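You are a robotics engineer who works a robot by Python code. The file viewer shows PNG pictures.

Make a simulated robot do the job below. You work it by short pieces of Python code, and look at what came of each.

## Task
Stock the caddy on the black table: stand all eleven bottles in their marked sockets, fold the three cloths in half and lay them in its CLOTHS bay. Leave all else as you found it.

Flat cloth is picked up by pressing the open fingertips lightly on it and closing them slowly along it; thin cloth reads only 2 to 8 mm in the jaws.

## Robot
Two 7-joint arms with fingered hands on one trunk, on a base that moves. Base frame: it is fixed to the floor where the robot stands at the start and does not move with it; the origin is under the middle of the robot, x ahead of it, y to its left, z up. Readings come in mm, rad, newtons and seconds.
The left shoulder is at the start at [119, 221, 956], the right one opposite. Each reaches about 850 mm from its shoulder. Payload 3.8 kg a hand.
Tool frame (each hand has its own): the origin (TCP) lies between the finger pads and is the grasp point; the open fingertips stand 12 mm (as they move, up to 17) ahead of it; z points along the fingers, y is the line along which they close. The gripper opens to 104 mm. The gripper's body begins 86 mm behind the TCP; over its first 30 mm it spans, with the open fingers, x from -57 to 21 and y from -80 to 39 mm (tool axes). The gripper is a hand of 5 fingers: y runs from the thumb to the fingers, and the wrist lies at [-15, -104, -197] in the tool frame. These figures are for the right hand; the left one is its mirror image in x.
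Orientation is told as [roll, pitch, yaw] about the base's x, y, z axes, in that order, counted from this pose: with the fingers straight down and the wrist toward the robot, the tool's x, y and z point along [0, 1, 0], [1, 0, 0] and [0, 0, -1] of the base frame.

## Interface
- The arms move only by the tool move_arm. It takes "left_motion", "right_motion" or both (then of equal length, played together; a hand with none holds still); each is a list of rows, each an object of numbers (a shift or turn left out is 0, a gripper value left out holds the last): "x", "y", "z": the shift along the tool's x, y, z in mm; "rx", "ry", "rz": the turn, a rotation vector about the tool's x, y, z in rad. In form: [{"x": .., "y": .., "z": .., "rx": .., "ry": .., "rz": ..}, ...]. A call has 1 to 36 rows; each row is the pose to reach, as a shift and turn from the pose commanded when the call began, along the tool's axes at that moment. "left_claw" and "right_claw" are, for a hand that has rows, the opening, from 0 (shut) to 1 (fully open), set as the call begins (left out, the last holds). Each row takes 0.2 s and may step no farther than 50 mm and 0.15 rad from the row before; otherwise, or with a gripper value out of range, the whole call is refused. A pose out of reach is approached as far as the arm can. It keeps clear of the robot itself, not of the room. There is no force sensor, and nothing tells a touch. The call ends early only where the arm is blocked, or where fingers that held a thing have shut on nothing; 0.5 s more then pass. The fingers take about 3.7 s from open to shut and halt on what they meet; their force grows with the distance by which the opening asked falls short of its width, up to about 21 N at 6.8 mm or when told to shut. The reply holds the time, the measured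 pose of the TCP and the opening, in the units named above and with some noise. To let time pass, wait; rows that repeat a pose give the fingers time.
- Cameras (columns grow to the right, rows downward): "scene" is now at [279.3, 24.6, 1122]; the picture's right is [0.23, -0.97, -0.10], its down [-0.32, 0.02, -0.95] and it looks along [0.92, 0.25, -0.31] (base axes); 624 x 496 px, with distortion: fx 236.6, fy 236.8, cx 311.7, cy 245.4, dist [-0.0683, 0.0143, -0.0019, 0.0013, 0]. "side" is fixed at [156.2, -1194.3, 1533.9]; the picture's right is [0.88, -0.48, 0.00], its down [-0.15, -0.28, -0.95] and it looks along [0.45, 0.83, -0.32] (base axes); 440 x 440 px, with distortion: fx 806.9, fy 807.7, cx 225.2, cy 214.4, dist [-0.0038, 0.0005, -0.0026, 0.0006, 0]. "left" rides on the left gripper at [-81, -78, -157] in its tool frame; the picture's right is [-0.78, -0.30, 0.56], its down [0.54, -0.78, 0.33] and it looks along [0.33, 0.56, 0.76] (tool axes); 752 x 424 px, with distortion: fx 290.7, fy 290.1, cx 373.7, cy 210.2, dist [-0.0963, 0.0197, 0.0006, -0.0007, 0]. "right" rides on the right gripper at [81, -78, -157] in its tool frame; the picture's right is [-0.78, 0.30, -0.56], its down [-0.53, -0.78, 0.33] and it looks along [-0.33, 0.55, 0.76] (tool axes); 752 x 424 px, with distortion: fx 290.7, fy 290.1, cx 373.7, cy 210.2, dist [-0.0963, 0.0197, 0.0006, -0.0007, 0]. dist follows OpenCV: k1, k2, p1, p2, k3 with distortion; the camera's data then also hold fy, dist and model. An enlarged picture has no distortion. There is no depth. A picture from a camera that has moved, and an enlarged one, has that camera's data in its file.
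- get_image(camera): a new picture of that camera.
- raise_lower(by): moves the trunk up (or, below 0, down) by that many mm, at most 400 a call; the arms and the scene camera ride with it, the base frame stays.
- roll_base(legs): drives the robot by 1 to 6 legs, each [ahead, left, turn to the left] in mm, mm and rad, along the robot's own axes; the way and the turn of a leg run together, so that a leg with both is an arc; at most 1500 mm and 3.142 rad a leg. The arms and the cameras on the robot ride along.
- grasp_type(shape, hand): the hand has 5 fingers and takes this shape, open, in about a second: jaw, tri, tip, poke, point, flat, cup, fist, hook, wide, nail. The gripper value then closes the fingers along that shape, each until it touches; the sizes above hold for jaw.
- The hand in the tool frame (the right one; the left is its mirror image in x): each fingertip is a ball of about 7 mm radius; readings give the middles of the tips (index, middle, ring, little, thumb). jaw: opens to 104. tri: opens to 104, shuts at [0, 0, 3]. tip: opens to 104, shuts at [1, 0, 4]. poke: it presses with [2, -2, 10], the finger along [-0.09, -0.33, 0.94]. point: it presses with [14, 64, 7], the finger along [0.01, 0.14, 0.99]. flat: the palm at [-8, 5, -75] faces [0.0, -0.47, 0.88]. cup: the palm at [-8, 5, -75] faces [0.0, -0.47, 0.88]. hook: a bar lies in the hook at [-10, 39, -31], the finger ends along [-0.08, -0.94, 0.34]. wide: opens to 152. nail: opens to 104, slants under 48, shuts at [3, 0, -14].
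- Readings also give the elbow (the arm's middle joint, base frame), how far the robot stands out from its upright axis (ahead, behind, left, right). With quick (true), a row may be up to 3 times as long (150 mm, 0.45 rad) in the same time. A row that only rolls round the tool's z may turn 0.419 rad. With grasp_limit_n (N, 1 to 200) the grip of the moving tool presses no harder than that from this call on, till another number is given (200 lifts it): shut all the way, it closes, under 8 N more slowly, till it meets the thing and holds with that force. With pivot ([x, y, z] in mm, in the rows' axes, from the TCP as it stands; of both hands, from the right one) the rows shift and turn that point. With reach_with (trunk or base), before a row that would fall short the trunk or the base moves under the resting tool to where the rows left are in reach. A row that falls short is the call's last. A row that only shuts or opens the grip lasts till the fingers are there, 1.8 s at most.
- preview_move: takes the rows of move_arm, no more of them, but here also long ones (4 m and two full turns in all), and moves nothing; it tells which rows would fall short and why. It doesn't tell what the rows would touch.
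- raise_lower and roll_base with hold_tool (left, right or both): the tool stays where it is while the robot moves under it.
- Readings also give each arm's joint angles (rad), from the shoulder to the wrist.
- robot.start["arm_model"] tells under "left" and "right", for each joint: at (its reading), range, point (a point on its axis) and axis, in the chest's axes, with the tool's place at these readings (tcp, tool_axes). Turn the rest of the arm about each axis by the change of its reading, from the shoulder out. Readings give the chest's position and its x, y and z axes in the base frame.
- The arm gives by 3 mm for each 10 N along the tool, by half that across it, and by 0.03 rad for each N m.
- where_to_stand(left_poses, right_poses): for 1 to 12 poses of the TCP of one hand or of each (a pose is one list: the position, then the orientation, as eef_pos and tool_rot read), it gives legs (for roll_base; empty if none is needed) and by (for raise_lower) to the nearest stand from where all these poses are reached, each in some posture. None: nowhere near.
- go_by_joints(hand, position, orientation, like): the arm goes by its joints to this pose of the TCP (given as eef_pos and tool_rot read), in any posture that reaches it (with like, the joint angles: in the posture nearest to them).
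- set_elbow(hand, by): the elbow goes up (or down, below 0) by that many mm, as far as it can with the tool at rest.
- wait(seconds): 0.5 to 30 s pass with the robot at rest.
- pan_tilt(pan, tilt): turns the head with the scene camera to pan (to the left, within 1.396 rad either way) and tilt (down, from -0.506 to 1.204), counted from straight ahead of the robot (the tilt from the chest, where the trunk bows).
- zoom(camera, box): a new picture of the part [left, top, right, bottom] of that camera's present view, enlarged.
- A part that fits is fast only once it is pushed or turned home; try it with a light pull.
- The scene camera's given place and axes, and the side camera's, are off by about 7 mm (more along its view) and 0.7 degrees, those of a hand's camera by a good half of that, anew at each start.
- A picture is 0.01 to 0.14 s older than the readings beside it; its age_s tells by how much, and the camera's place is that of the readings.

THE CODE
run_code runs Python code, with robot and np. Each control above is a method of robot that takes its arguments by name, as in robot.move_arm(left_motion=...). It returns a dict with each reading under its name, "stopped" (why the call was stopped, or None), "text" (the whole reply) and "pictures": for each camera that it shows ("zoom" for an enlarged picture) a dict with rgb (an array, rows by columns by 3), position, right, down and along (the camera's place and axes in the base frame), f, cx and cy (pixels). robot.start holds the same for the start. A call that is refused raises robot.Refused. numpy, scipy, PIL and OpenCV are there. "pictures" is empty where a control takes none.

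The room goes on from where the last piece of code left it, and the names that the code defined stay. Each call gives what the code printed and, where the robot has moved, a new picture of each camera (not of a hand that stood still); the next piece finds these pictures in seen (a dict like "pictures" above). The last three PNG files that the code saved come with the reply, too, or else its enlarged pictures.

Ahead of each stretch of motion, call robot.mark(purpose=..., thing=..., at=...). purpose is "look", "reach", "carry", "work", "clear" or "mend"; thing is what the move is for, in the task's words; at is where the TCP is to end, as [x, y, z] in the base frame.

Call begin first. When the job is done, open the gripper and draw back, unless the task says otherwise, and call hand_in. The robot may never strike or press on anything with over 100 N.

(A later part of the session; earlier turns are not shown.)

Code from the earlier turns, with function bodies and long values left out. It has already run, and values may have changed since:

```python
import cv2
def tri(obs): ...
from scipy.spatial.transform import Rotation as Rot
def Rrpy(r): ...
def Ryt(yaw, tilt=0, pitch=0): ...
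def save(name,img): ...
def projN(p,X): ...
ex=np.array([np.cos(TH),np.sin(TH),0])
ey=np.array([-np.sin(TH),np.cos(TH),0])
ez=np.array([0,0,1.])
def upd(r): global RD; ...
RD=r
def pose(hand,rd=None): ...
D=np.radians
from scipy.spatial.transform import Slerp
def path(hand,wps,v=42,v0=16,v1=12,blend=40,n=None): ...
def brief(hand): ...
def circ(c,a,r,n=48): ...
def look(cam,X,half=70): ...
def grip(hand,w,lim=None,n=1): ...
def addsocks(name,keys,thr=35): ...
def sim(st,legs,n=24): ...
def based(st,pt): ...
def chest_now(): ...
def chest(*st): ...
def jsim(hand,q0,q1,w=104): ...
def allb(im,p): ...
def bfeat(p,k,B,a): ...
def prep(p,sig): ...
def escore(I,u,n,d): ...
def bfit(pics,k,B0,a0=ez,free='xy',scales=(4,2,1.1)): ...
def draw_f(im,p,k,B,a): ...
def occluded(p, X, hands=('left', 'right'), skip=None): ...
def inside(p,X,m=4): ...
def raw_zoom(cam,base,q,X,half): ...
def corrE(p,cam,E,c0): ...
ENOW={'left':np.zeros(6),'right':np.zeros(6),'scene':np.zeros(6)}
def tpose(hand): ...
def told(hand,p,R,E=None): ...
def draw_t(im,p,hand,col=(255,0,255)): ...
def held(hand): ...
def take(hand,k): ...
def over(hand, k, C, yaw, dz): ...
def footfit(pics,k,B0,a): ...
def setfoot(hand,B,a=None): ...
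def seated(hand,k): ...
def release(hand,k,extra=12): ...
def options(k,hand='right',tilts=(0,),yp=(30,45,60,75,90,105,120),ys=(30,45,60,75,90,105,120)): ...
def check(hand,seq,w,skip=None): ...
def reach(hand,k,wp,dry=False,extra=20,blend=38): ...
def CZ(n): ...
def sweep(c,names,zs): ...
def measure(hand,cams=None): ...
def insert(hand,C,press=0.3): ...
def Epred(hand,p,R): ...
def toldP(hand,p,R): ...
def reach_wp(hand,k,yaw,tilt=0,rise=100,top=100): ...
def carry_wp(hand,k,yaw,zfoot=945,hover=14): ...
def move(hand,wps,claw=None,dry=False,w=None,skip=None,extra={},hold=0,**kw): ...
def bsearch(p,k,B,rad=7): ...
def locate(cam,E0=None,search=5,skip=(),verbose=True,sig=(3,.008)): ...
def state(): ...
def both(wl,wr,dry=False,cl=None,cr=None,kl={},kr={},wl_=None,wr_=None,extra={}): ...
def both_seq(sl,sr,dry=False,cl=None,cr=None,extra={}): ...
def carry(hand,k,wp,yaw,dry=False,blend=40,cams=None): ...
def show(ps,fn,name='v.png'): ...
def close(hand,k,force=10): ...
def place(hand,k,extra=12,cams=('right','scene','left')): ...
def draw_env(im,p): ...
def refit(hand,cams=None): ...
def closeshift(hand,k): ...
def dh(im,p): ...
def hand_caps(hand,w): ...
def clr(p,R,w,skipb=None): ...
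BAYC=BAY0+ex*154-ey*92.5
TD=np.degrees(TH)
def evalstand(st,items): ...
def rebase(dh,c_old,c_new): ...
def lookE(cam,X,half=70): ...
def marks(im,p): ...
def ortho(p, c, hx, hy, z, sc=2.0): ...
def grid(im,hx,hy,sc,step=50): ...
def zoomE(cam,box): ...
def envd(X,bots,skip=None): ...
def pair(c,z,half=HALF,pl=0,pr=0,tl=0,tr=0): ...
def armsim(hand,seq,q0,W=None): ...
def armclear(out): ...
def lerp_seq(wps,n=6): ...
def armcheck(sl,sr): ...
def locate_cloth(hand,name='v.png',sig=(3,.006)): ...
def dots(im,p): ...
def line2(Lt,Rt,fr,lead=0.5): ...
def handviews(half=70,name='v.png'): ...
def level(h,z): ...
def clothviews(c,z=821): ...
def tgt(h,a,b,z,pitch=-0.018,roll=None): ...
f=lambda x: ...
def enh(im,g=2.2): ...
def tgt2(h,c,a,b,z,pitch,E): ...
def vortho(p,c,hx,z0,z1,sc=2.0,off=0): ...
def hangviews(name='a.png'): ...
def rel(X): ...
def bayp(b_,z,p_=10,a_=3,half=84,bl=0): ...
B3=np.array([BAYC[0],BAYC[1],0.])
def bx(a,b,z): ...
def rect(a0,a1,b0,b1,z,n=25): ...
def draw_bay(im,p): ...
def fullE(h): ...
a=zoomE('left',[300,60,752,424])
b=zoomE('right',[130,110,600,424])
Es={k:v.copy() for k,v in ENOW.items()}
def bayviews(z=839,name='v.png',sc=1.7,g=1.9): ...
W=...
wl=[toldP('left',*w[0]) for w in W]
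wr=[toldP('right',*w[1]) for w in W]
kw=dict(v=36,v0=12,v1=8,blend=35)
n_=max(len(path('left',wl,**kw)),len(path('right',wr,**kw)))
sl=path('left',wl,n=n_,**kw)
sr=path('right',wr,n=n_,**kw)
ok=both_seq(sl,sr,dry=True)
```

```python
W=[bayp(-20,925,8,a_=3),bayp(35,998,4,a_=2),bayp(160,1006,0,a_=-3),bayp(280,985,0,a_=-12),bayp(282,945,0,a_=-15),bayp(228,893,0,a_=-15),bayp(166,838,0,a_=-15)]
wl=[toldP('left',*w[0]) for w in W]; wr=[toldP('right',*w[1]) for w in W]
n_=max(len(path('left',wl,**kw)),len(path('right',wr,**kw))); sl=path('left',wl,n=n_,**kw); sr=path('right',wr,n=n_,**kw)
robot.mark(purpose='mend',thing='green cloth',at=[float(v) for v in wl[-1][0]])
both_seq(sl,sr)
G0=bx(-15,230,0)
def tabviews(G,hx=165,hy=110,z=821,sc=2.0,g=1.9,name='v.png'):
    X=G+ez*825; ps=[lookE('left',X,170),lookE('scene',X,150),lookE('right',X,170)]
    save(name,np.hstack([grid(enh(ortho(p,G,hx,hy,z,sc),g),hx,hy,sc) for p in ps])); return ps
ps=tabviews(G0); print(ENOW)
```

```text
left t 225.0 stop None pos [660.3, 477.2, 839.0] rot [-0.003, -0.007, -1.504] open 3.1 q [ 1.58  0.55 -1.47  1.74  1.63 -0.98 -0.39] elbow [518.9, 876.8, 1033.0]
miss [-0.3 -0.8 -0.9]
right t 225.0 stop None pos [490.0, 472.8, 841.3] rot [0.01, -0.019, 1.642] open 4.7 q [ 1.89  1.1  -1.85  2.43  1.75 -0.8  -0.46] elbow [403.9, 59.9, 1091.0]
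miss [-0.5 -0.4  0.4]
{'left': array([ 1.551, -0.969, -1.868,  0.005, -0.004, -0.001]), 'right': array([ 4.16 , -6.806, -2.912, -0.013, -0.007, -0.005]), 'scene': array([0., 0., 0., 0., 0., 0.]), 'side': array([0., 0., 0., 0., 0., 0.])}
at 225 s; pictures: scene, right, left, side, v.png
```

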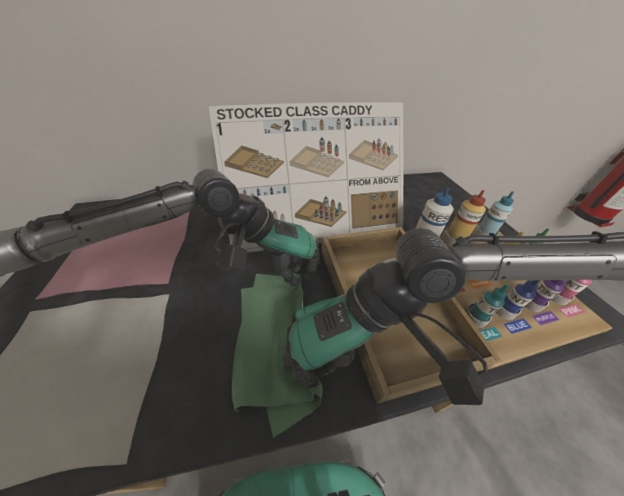

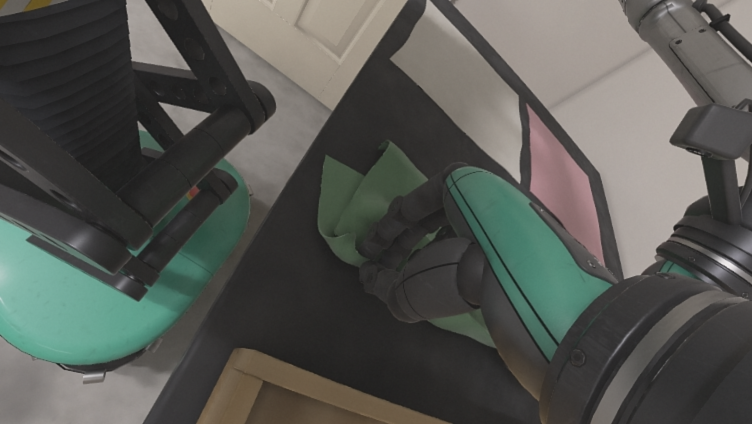

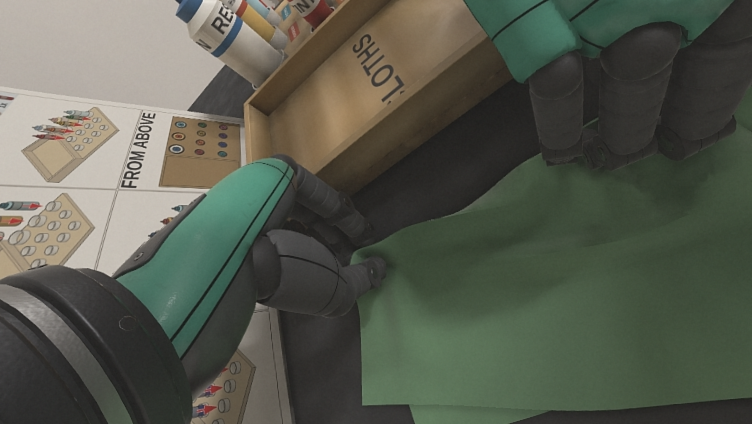

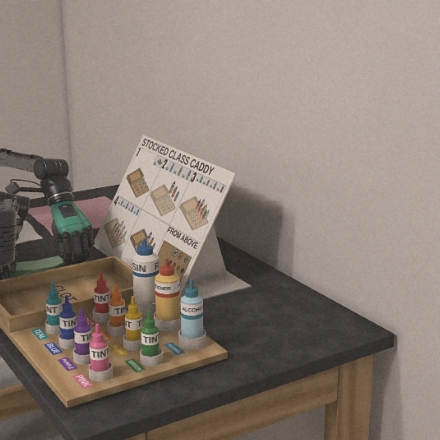

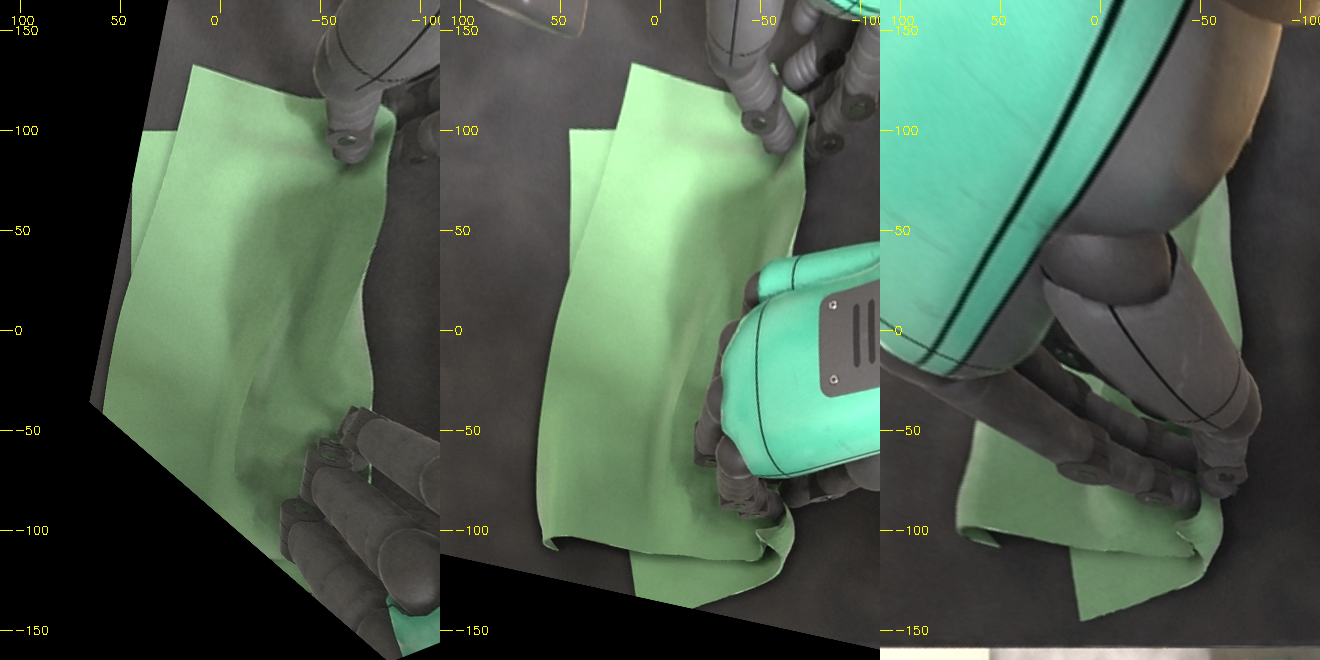

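```python
def gp(a,b,z,G=None): return (G0 if G is None else G)+ex*a+ey*b+ez*z
YL,YR=D(TD-104),D(TD+88)
Lh=(gp(113,-17,852),Ryt(YL,0,D(-0.5))); Rh=(gp(-90,50,854),Ryt(YR,0,0))
pL,RL=tpose('left'); pR,RR=tpose('right')
sl,sr=[],[]
zs=[0,4,14,26,32,30,22,None]; us=[0,0,0.05,0.25,0.55,0.82,0.97,1]
for h,(p0,R0_),(p1,R1),sq in(('left',(pL,RL),Lh,sl),('right',(pR,RR),Rh,sr)):
    for dz,u in zip(zs,us):
        p=p0+(p1-p0)*u; p[2]=p1[2] if dz is None else p0[2]+dz
        sq.append(told(h,p,Slerp([0,1],Rot.from_matrix([R0_,R1]))(u).as_matrix()))
ok=both_seq(sl,sr,dry=True,cl=44/104,cr=39/104); armcheck(sl,sr)
if ok:
    Es={k:v.copy() for k,v in ENOW.items()}
    robot.mark(purpose='mend',thing='green cloth',at=[float(v) for v in sl[-1][0]])
    both_seq(sl,sr,cl=44/104,cr=39/104); ENOW.update({k:v.copy() for k,v in Es.items()})
    ps=tabviews(G0)
```

```text
L hand 6tab 8tab 15tab 26tab 35tab 35tab 27tab 20tab
R hand 7tab 9tab 16tab 27tab 36tab 37tab 29tab 23tab
between [60, 60, 61, 63, 70, 79, 85, 86]
every row is in reach
left arm 112car end elbow [ 515.6  883.1 1032.9] [ 1.57  0.57 -1.38  1.57  1.85 -1.19 -0.84]
right arm 101tea end elbow [ 498.9  157.  1114.7] [ 1.94  0.63 -1.81  2.33  1.51 -0.72  0.09]
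left t 227.9 stop None pos [687.0, 526.6, 854.5] rot [-0.007, 0.003, -1.756] open 43.1 q [ 1.59  0.57 -1.4   1.56  1.87 -1.18 -0.85] elbow [516.8, 883.1, 1037.0]
miss [ 0.4 -0.1  0.6]
right t 227.9 stop None pos [477.0, 586.7, 857.3] rot [0.005, -0.012, 1.604] open 38.8 q [ 1.96  0.63 -1.82  2.33  1.51 -0.71  0.1 ] elbow [498.9, 158.1, 1121.2]
miss [-0.1  0.1  0.4]
at 228 s; pictures: scene, right, left, side, v.png
```

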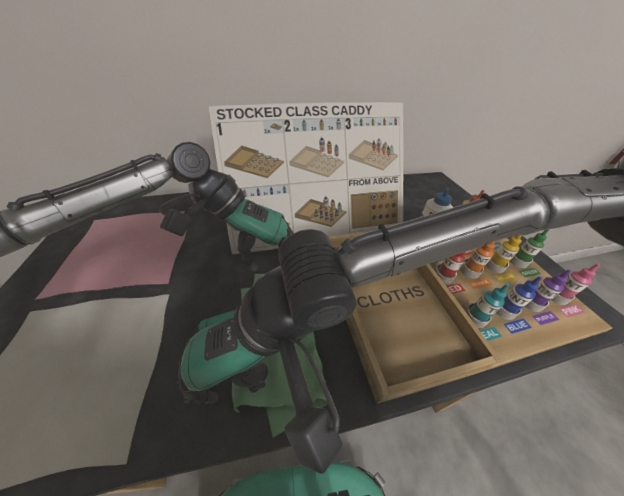

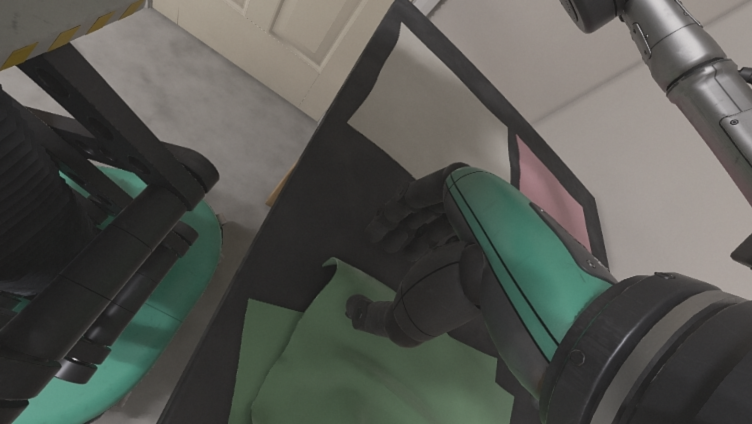

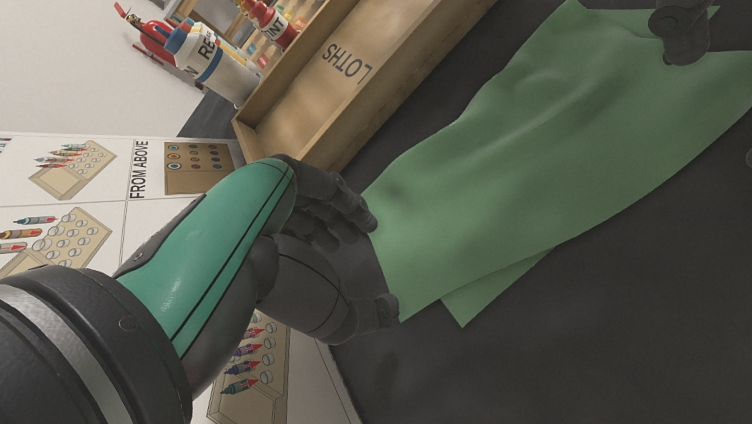

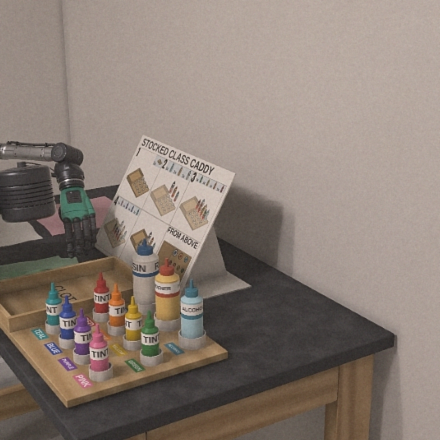

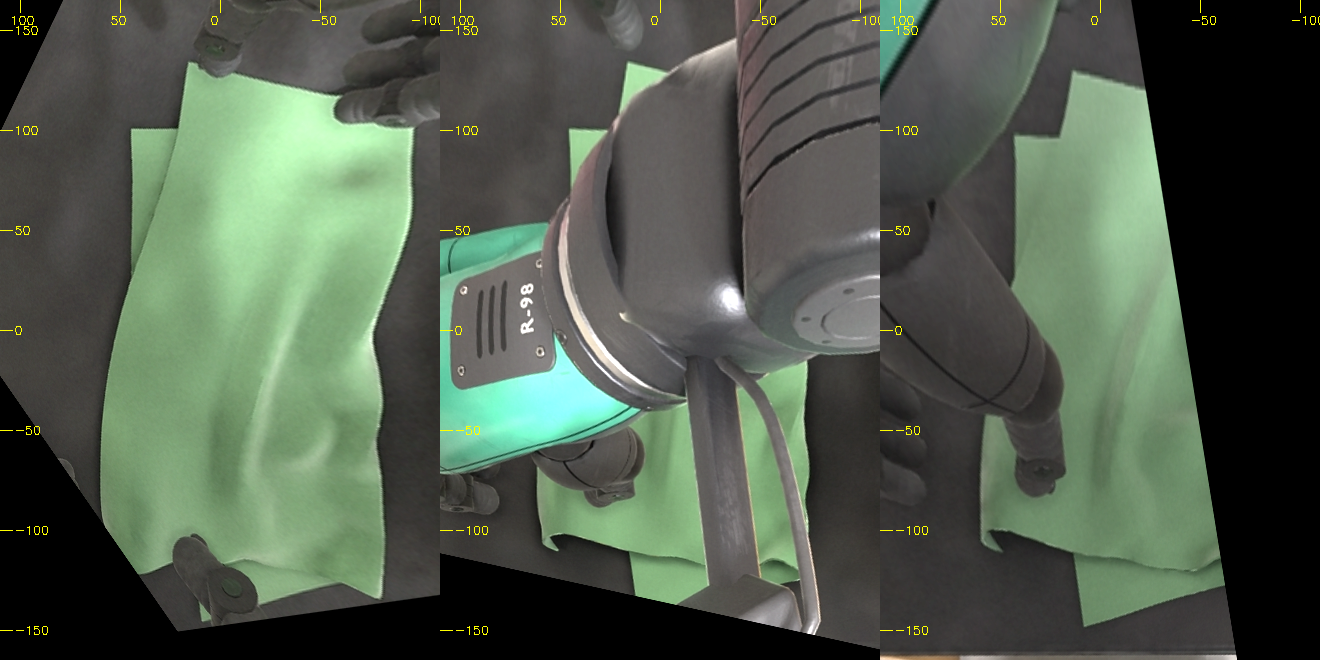

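```python
ENOW['right'][:3]+=ex*3+ey*1.5; Es={k:v.copy() for k,v in ENOW.items()}
def at(h,X,ztold,pitch):
    p=X-ENOW[h][:3]; p[2]=ztold; r=np.array(RD[h+'_tool_rot'],float); r[1]=pitch; return p,Rrpy(r)
Lt=at('left',gp(115,-17,0),829.4,-0.038); Rt=at('right',gp(-89,50,0),832.6,-0.002)
sl,sr=line2(Lt,Rt,[0.35,0.68,0.9,1.0],lead=0.68)
robot.mark(purpose='mend',thing='green cloth',at=[float(v) for v in Lt[0]])
both_seq(sl,sr); ENOW.update({k:v.copy() for k,v in Es.items()})
print(RD['left_fingertips'],RD['right_fingertips'])
handviews(50)
```

```text
left t 228.9 stop None pos [688.9, 526.8, 830.9] rot [-0.005, -0.037, -1.754] open 43.4 q [ 1.52  0.58 -1.39  1.54  1.87 -1.14 -0.91] elbow [511.9, 885.0, 1021.1]
miss [ 0.3 -0.   1.5]
right t 228.9 stop None pos [474.9, 585.5, 834.9] rot [0.007, -0.003, 1.604] open 38.8 q [ 1.92  0.62 -1.87  2.33  1.43 -0.69  0.12] elbow [502.0, 161.1, 1109.1]
miss [-0.3  0.5  2.3]
[[-6.2, 29.0, 4.3], [11.0, 29.3, 4.2], [27.9, 29.2, 0.2], [42.5, 32.2, -12.0], [-0.6, -30.9, 2.3]] [[6.1, 25.7, 3.8], [-10.2, 26.5, 4.0], [-28.3, 26.4, -0.5], [-43.0, 30.1, -11.4], [0.2, -28.3, 3.2]]
at 229 s; pictures: scene, right, left, side, v.png
```

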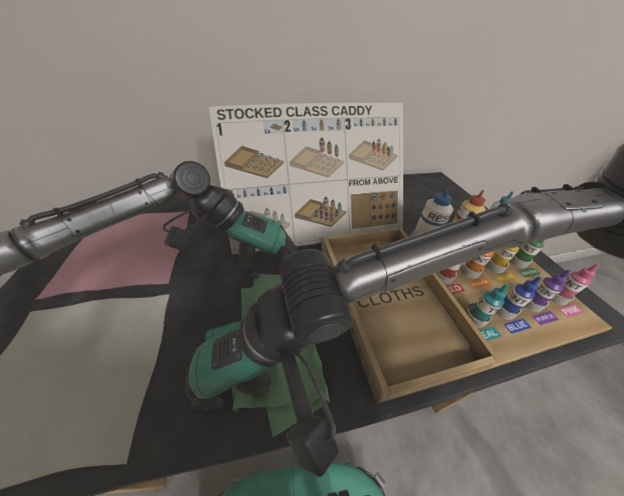

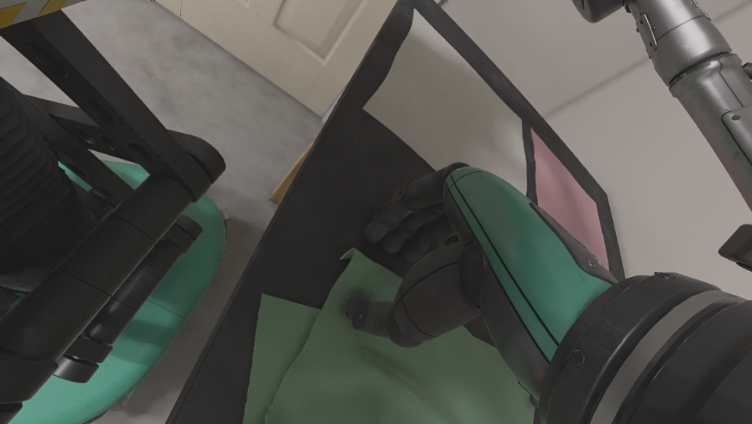

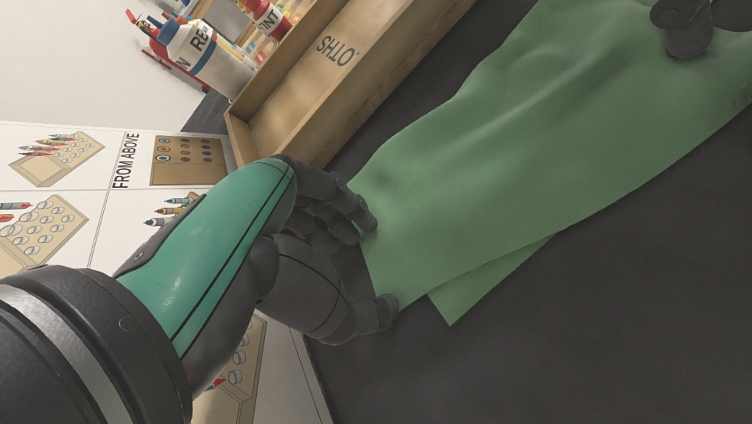

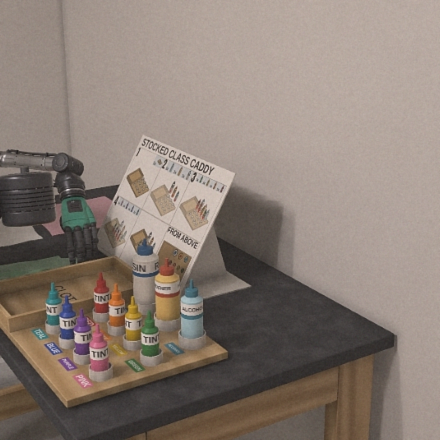

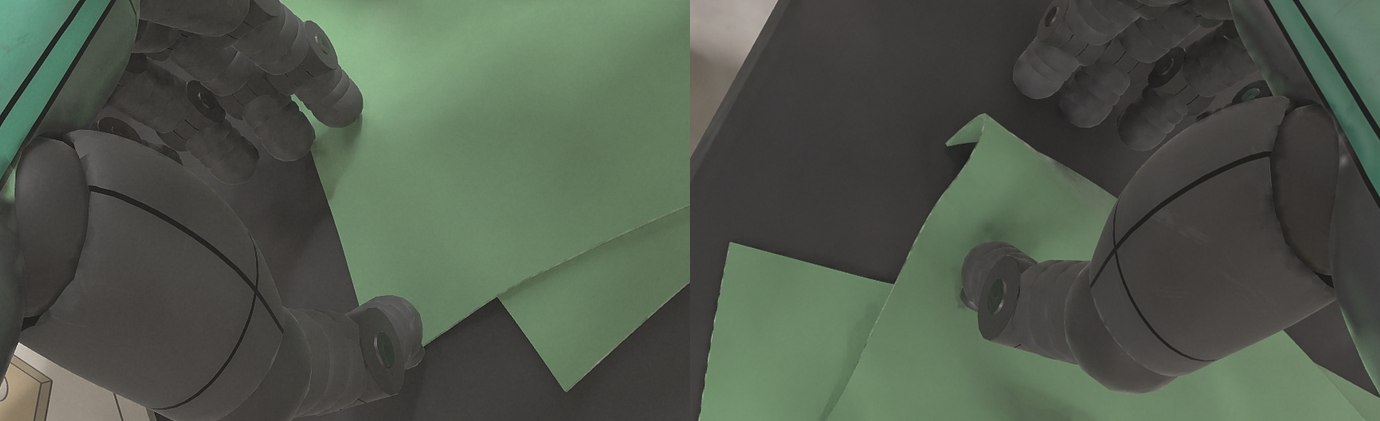

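```python
rl_=[dict(y=y,z=-0.038*-y*0+z) for y,z in zip([4.,7.,10.,13.,15.],[0.15,0.27,0.38,0.5,0.57])]
upd(robot.move_arm(left_motion=rl_,right_motion=[dict(z=0.)]*5,left_claw=14/104,right_claw=14/104))
brief('left');brief('right');print(RD['left_fingertips'],RD['right_fingertips'])
handviews(45)
```

```text
left t 230.4 stop None pos [686.1, 513.0, 829.7] rot [-0.005, -0.037, -1.756] open 12.7 q [ 1.52  0.55 -1.39  1.54  1.86 -1.13 -0.88] elbow [516.0, 876.1, 1020.0]
right t 230.4 stop None pos [475.1, 585.6, 833.3] rot [0.007, -0.005, 1.604] open 11.2 q [ 1.92  0.62 -1.87  2.33  1.43 -0.69  0.12] elbow [502.0, 161.1, 1107.9]
[[-6.2, 7.8, 2.5], [10.9, 10.3, 2.4], [27.8, 8.5, 0.2], [42.0, 9.7, -12.0], [-0.4, -6.2, -0.4]] [[5.4, 9.4, 2.8], [-10.8, 11.3, 3.4], [-28.6, 8.6, 0.1], [-42.3, 9.4, -11.8], [0.7, -6.9, 0.8]]
at 230 s; pictures: scene, right, left, side, v.png
```

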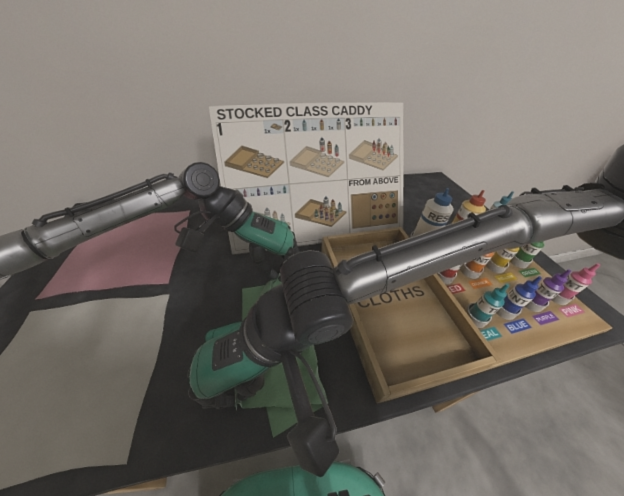

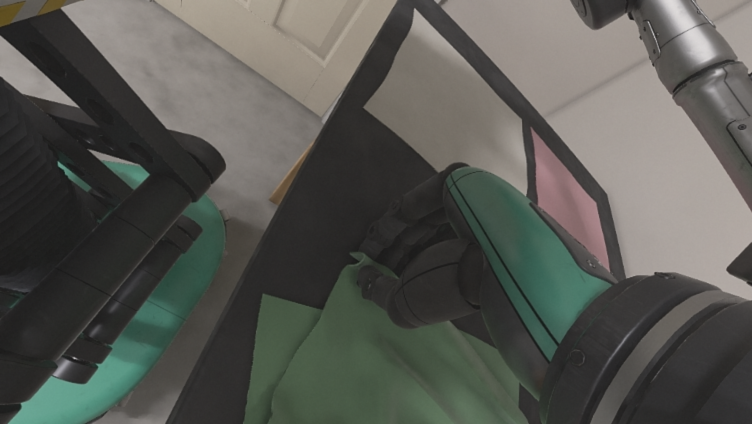

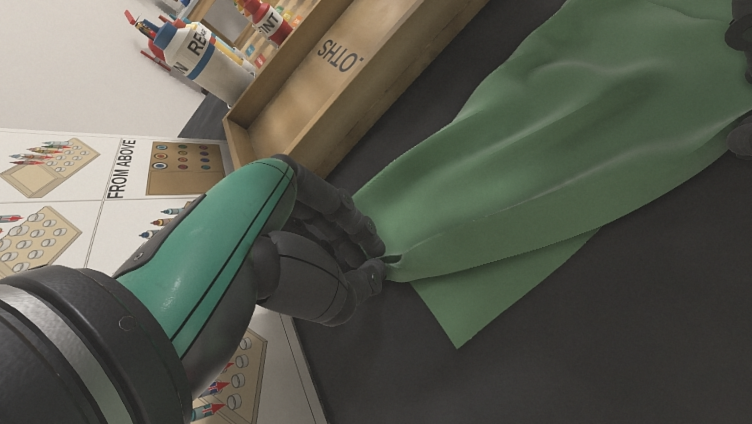

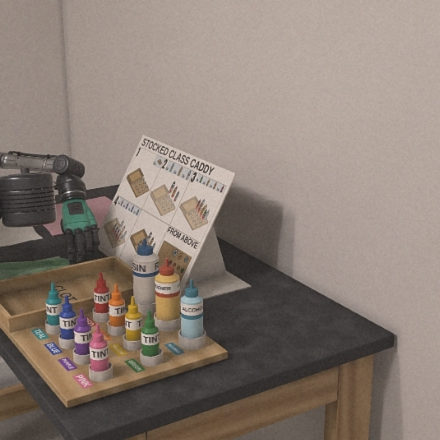

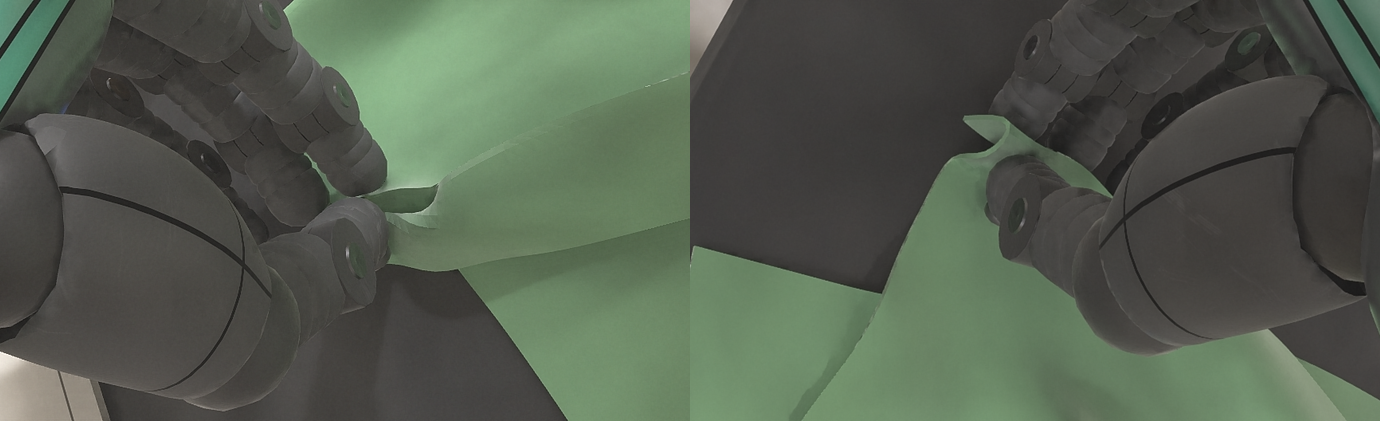

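```python
upd(robot.move_arm(left_motion=[dict(z=0.)]*2,right_motion=[dict(z=0.)]*2,left_claw=0.,right_claw=0.))
print(RD['left_opening'],RD['right_opening'],RD['left_fingertips'],RD['right_fingertips'])
handviews(35,'a.png')
if RD['left_opening']>1.0 and RD['right_opening']>1.0:
    rw=[dict(z=-z) for z in (3.,8.,15.,22.,26.)]
    upd(robot.move_arm(left_motion=rw,right_motion=rw))
    brief('left');brief('right');print(RD['left_fingertips'],RD['right_fingertips'])
    handviews(50)
```

```text
3.7 5.0 [[-7.3, 5.5, 3.8], [11.2, 5.6, 2.6], [27.8, 2.0, -0.3], [41.3, 4.7, -11.9], [-0.6, -8.2, 2.7]] [[6.7, 7.9, 2.9], [-11.5, 8.3, 4.3], [-29.5, 4.4, 0.1], [-42.3, 5.6, -12.2], [0.0, -8.1, 1.0]]
left t 233.1 stop None pos [686.5, 513.3, 855.4] rot [-0.005, -0.037, -1.756] open 0.6 q [ 1.56  0.55 -1.36  1.55  1.87 -1.17 -0.85] elbow [518.1, 876.8, 1028.9]
right t 233.1 stop None pos [476.1, 585.0, 858.2] rot [0.005, -0.004, 1.606] open 4.0 q [ 1.96  0.63 -1.81  2.34  1.52 -0.73  0.1 ] elbow [499.1, 158.1, 1118.9]
[[-7.3, 5.5, 3.8], [10.5, 5.3, 4.0], [28.3, 0.5, 0.1], [42.3, 1.9, -12.3], [0.3, -6.8, 1.9]] [[6.0, 7.9, 4.4], [-11.3, 8.1, 2.8], [-28.4, 3.0, -0.6], [-43.0, 4.2, -11.8], [1.4, -7.4, 2.5]]
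at 233 s; pictures: scene, right, left, side, a.png, v.png
```

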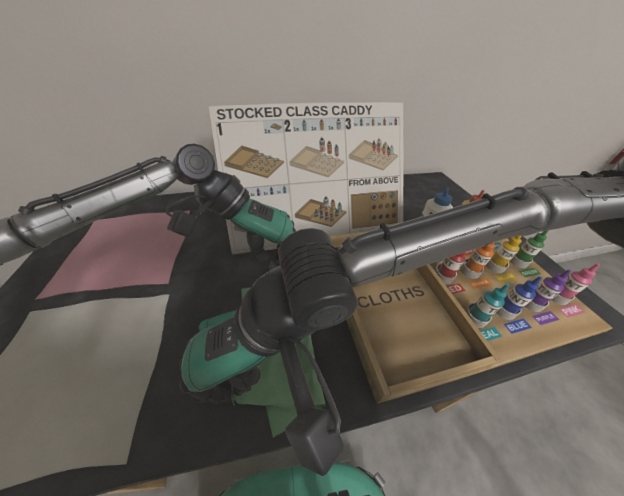

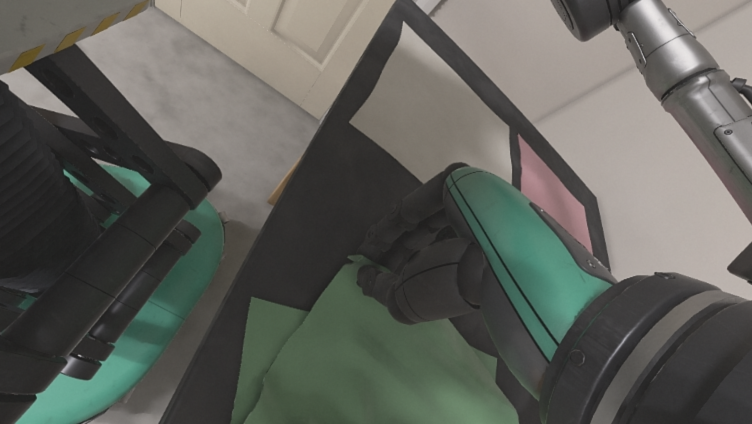

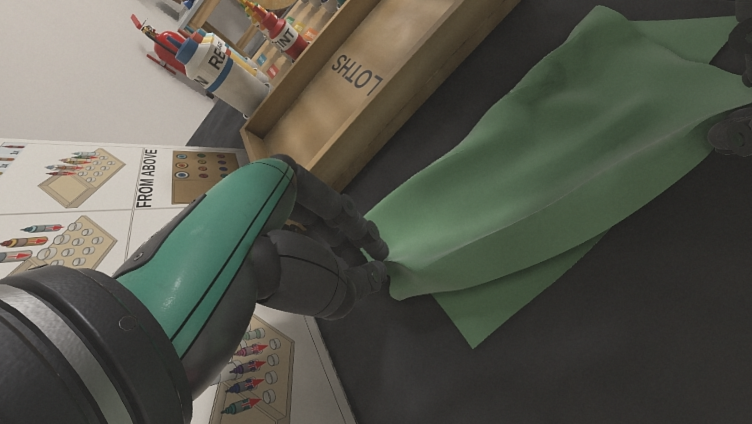

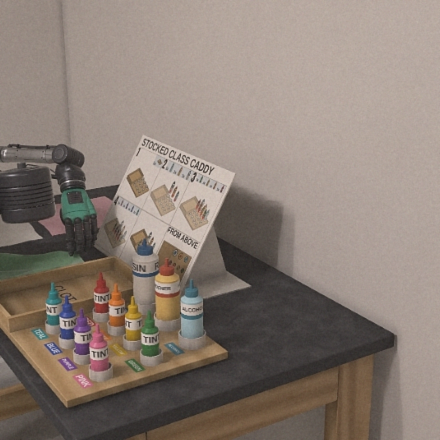

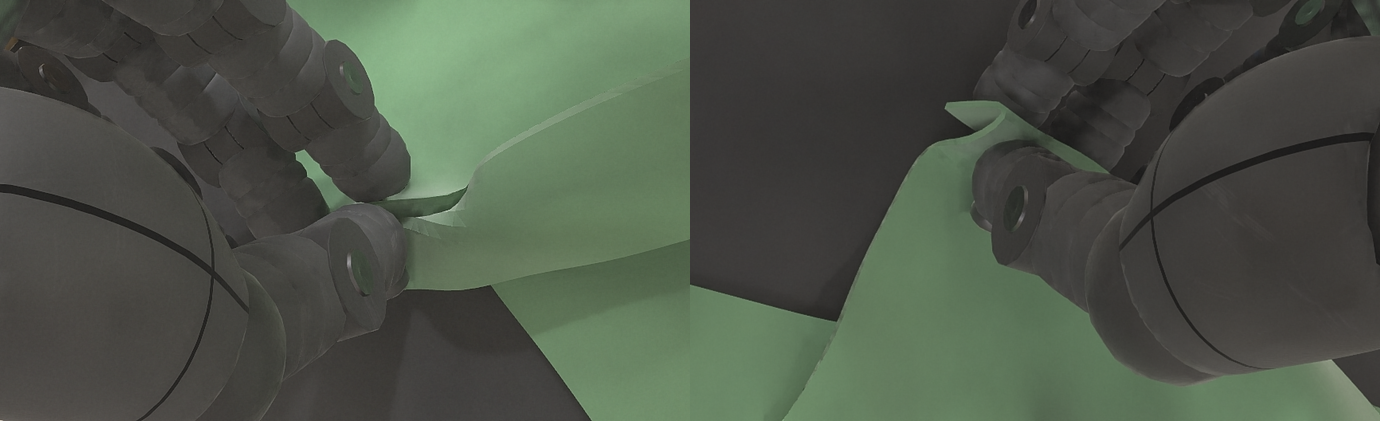

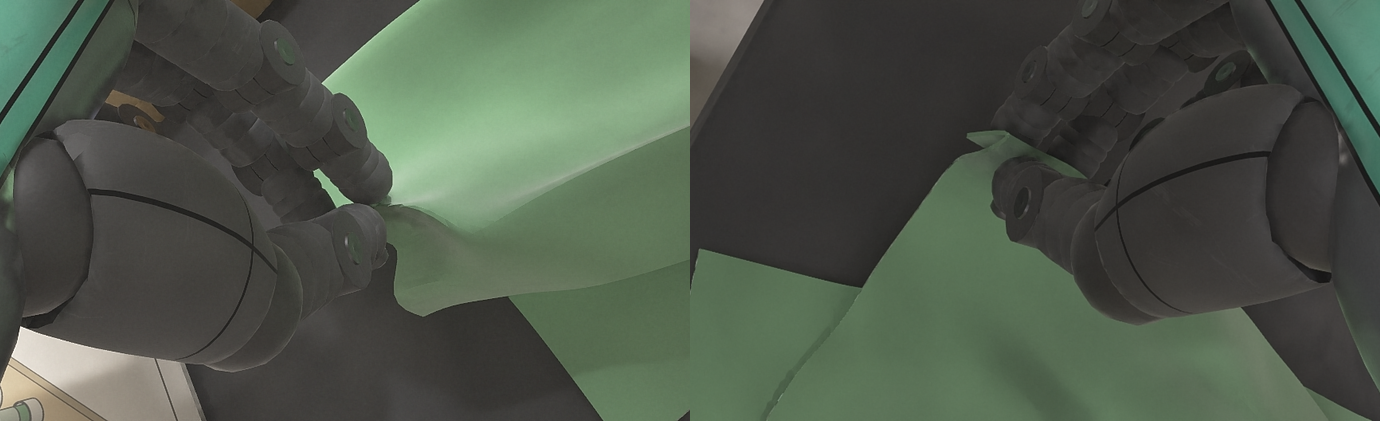

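```python
pL,RL=tpose('left'); pR,RR=tpose('right'); print(np.linalg.norm(pL-pR))
def brel(X): v=X-B3; return np.round([v@ex,v@ey,X[2]],1)
print(brel(pL),brel(pR))
def hp(aL,bL,zL,aR,bR,zR,yl=-90,yr=90,p_=0): return (bx(aL,bL,zL),Ryt(D(TD+yl),0,D(p_))),(bx(aR,bR,zR),Ryt(D(TD+yr),0,D(-p_)))
W=[hp(99,195,915,-106,245,915,-100,89),hp(103,180,985,-107,196,980,-95,90),hp(106,150,1050,-105,150,1040,-90,90)]
wl=[toldP('left',*w[0]) for w in W]; wr=[toldP('right',*w[1]) for w in W]
kw=dict(v=26,v0=10,v1=9,blend=35)
n_=max(len(path('left',wl,**kw)),len(path('right',wr,**kw))); sl=path('left',wl,n=n_,**kw); sr=path('right',wr,n=n_,**kw)
ok=both_seq(sl,sr,dry=True); armcheck(sl,sr); print(n_,f(wl[-1][0]),f(wr[-1][0]))
print(np.linalg.norm(pose('left')[0]-pose('right')[0]),[round(float(np.linalg.norm(a[0]-b[0])),1) for a,b in zip(sl,sr)])
```

```text
215.74632039489947
[ 97.1 199.6 853.5] [-103.1  280.   855.3]
L hand 26tab 41tab 63tab 82car 92car 102car 112car 122car 131car 138car
R hand 28tab 43tab 65tab 87tab 108tab 128tab 136cad 144cad 155cad 165cad
between [86, 85, 85, 86, 87, 89, 90, 89, 88, 90]
every row is in reach
left arm 114car end elbow [ 538.1  827.  1131.4] [ 1.93  0.37 -1.28  1.4   1.91 -1.33 -0.4 ]
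right arm 109tea end elbow [ 389.9   59.4 1144.8] [ 2.16  1.11 -1.39  2.31  2.29 -1.21 -0.4 ]
10 [ 698.6  463.7 1051.1] [ 488.9  456.3 1043.1]
222.2991003130692 [221.1, 218.4, 216.0, 214.2, 213.0, 212.2, 211.6, 210.8, 209.9, 210.0]
at 233 s; pictures: scene, side
```

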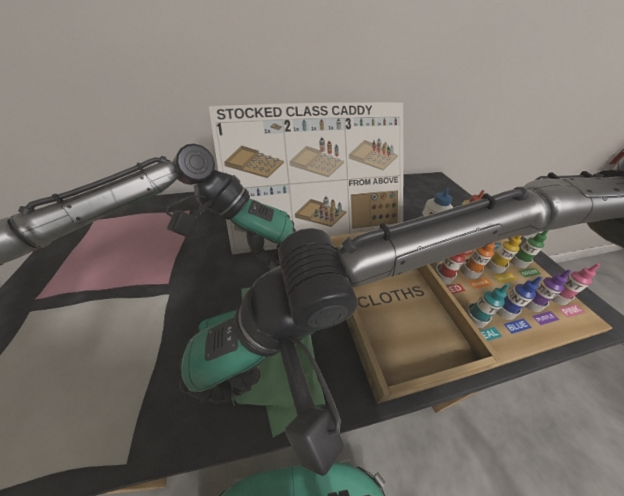

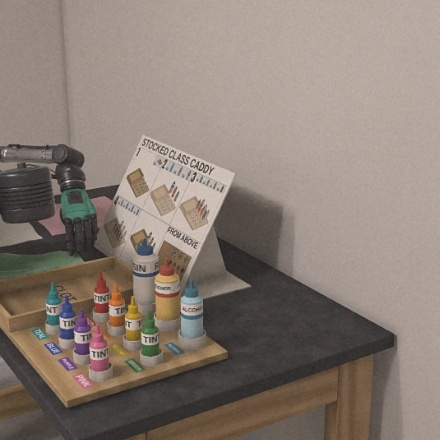

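```python
robot.mark(purpose='work',thing='green cloth',at=[float(v) for v in wl[-1][0]])
both_seq(sl,sr); print(RD['left_fingertips'],RD['right_fingertips'])
M=(tpose('left')[0]+tpose('right')[0])/2; X=M-ez*110
e=lookE('side',X,190); sc_=lookE('scene',X-ex*60,170); d=lookE('left',X,170); b=lookE('right',X,170)
save('a.png',np.hstack([enh(d['rgb'],1.6),enh(b['rgb'],1.6)])); save('b.png',np.hstack([cv2.resize(enh(sc_['rgb'],1.6),(624,496)),cv2.resize(enh(e['rgb'],1.6),(496,496))]))
print([q_['rgb'].shape for q_ in (d,b,sc_,e)])
```

```text
left t 235.6 stop None pos [698.8, 463.8, 1050.6] rot [-0.002, -0.002, -1.508] open 0.3 q [ 1.92  0.36 -1.28  1.4   1.9  -1.34 -0.4 ] elbow [537.9, 826.0, 1130.9]
miss [ 0.2  0.1 -0.5]
right t 235.6 stop None pos [487.9, 456.9, 1043.8] rot [-0.005, -0.009, 1.639] open 4.0 q [ 2.17  1.11 -1.4   2.32  2.29 -1.21 -0.39] elbow [390.1, 60.0, 1145.8]
miss [-1.   0.6  0.7]
[[-7.3, 5.5, 3.8], [10.5, 5.3, 4.0], [29.0, -0.3, -0.5], [42.3, 1.9, -12.3], [0.3, -6.8, 1.9]] [[6.0, 7.9, 4.4], [-11.3, 8.1, 2.8], [-28.4, 3.0, -0.6], [-43.0, 4.2, -11.8], [1.4, -7.4, 2.5]]
[(421, 752, 3), (421, 752, 3), (497, 624, 3), (440, 440, 3)]
at 238 s; pictures: scene, right, left, side, a.png, b.png
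```

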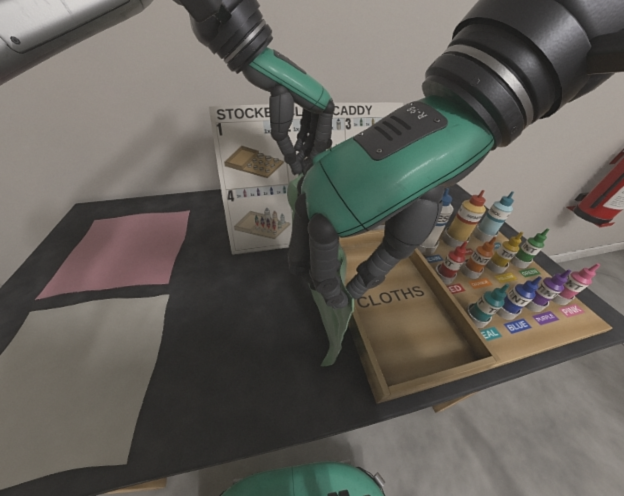

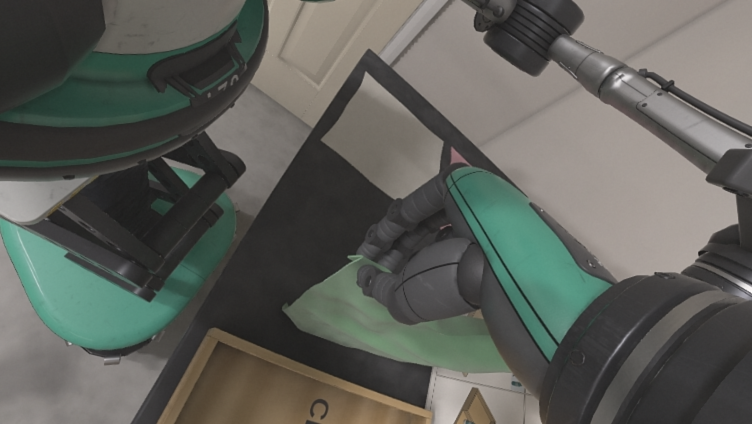

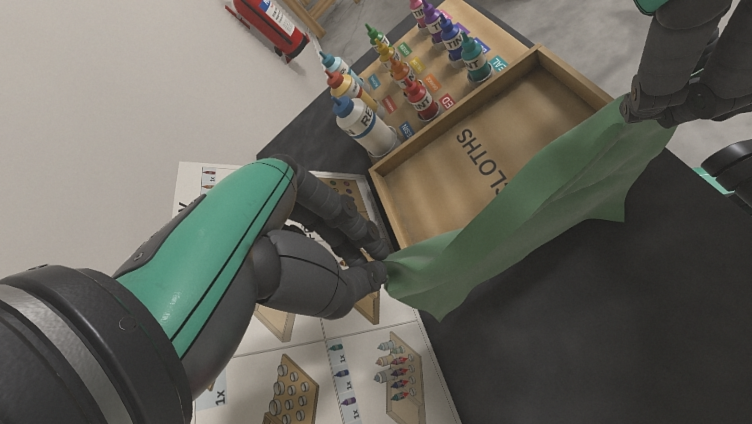

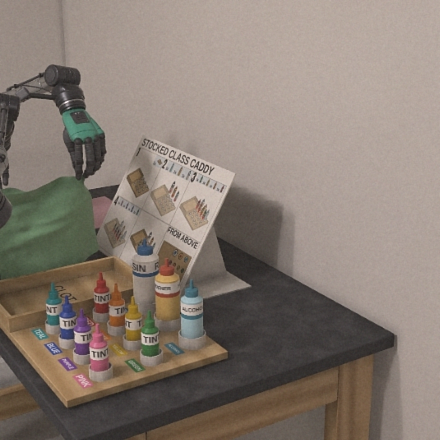

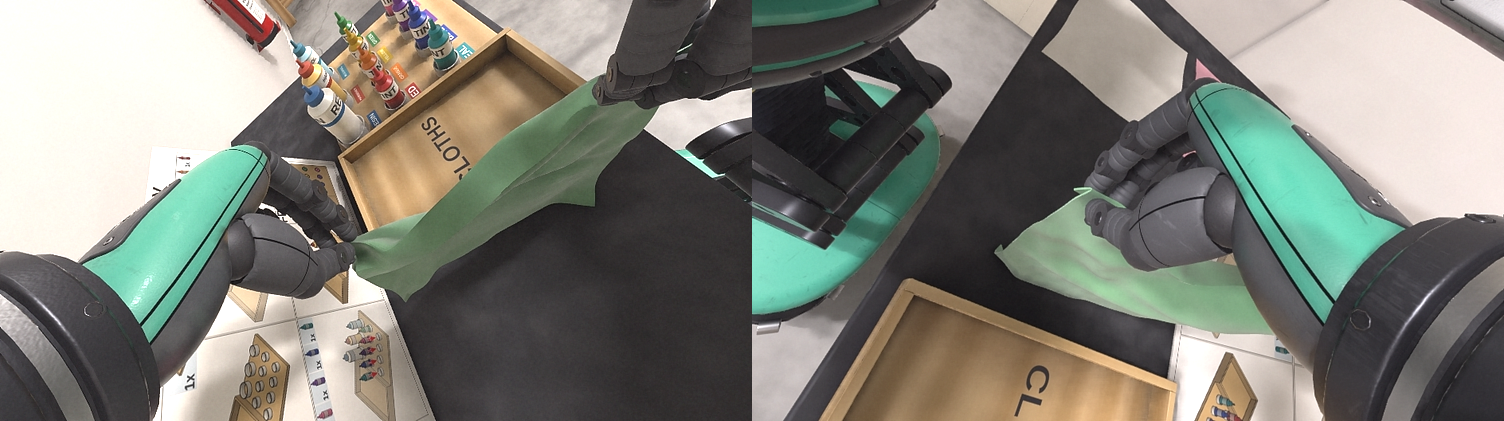

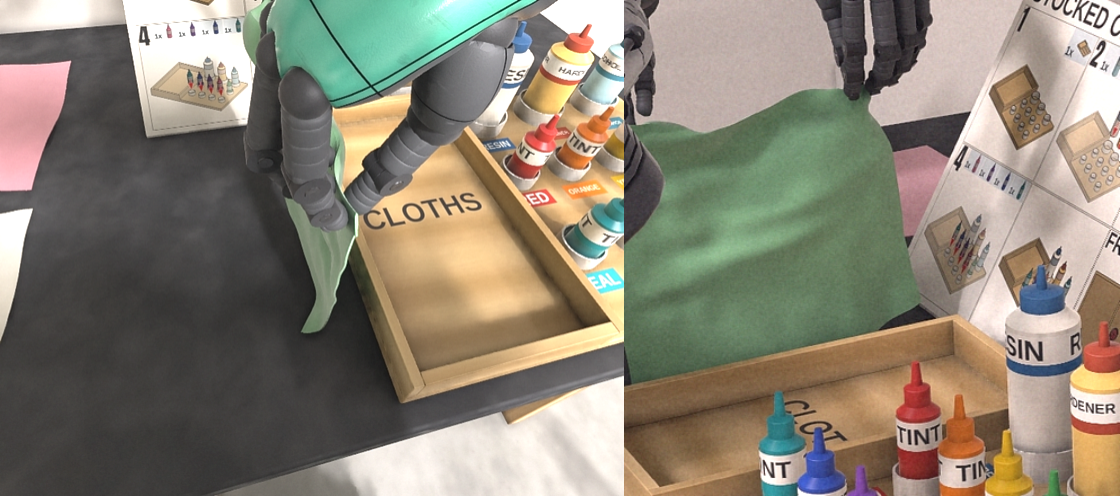

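```python
k_=440/496
for nm,obs in dict(farB=[(d,405,302),(e,(920-624)*k_,304*k_)],nearB=[(d,595,206),(sc_,303,333),(b,996-752,252)]).items():
    X,r=tri(obs); print(nm,brel(X),r,[round(float(np.linalg.norm(X-tpose(h)[0])),0) for h in('left','right')])
print(brel(tpose('left')[0]),brel(tpose('right')[0]))
handviews(70,'a.png')
q_=lookE('side',tpose('left')[0]-ez*40-ex*30,70); save('b.png',cv2.resize(enh(q_['rgb'],2),(660,660)))
```

```text
farB [153.8 168.3 850.3] [1.1, 1.1] [206.0, 322.0]
nearB [-86.1 151.9 806.7] [3.2, 4.1, 4.3] [310.0, 235.0]
[ 106.2  150.1 1049.5] [-105.9  150.6 1040.7]
at 238 s; pictures: a.png, b.png
```

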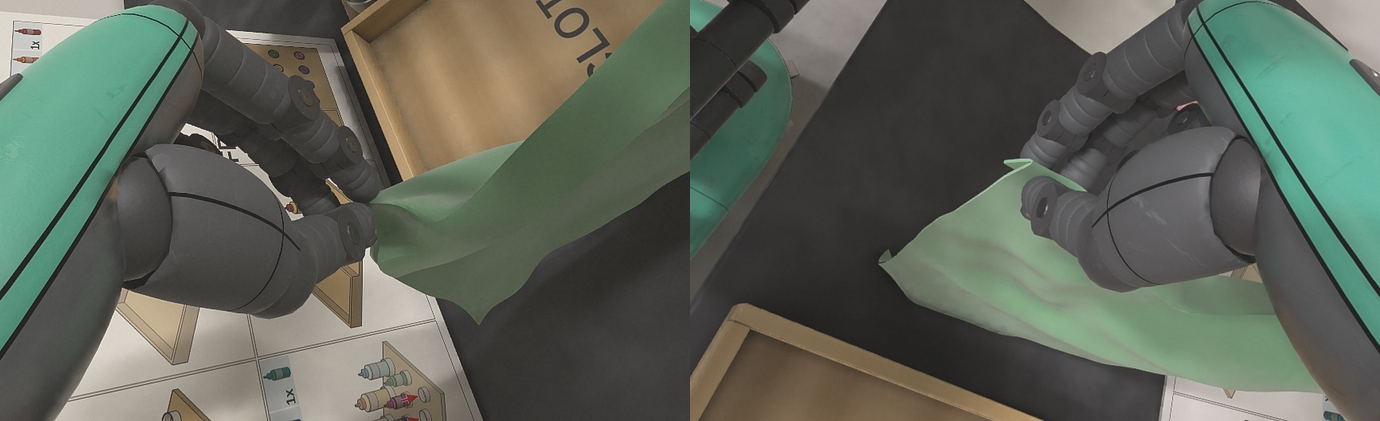

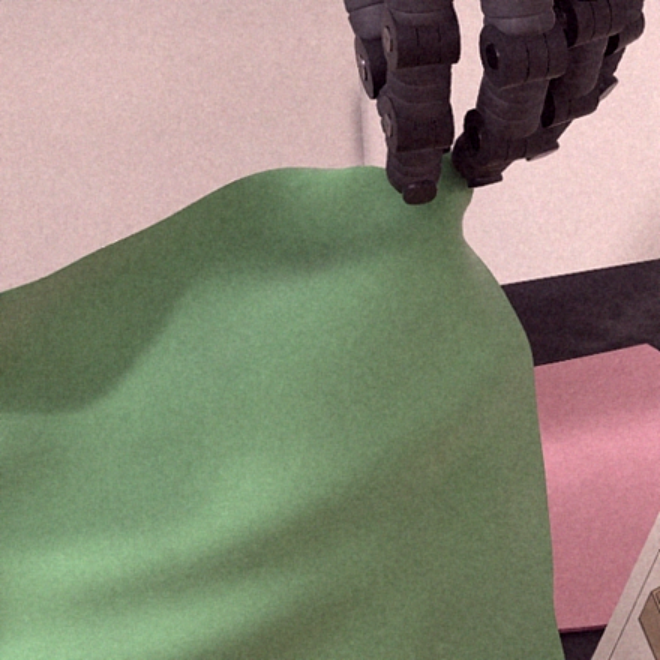

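```python
W=[hp(103,90,1046,-117,90,1060,p_=3),hp(101,30,1025,-122,30,1045,p_=6),hp(100,-5,1000,-123,-5,1020,p_=8),hp(100,-32,968,-123,-32,988,p_=8)]
wl=[toldP('left',*w[0]) for w in W]; wr=[toldP('right',*w[1]) for w in W]
kw=dict(v=22,v0=10,v1=9,blend=35)
n_=max(len(path('left',wl,**kw)),len(path('right',wr,**kw))); sl=path('left',wl,n=n_,**kw); sr=path('right',wr,n=n_,**kw)
ok=both_seq(sl,sr,dry=True); armcheck(sl,sr); print(n_,f(wl[-1][0]),f(wr[-1][0]))
if ok:
    robot.mark(purpose='work',thing='green cloth',at=[float(v) for v in wl[-1][0]])
    both_seq(sl,sr); ps=bayviews()
```

```text
L hand 141car 142car 142car 140car 138car 134car 124res 104res 83res 65res 57res
R hand 169cad 170cad 174cad 176cad 174cad 168cad 159cad 146tea 126tea 106tea 98tea
between [88, 84, 81, 79, 78, 78, 78, 78, 78, 80, 80]
every row is in reach
left arm 180car end elbow [ 545.6  694.1 1093.4] [ 1.8  -0.09 -1.36  1.03  1.79 -1.02 -0.44]
right arm 181pur end elbow [ 250.9   17.4 1089.1] [ 2.09  1.65 -1.45  2.33  2.26 -1.56 -0.87]
11 [704.4 282.7 969.5] [485.2 273.3 991.6]
left t 240.2 stop None pos [704.9, 282.2, 970.1] rot [0.0, -0.145, -1.504] open 0.3 q [ 1.86 -0.08 -1.46  1.03  1.9  -0.97 -0.46] elbow [545.1, 696.1, 1109.1]
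miss [ 0.5 -0.5  0.6]
right t 240.2 stop None pos [485.4, 272.6, 990.8] rot [-0.005, 0.127, 1.641] open 3.7 q [ 2.02  1.65 -1.39  2.33  2.26 -1.56 -0.88] elbow [250.2, 17.0, 1090.9]
miss [ 0.2 -0.7 -0.8]
at 241 s; pictures: scene, right, left, side, v.png
```

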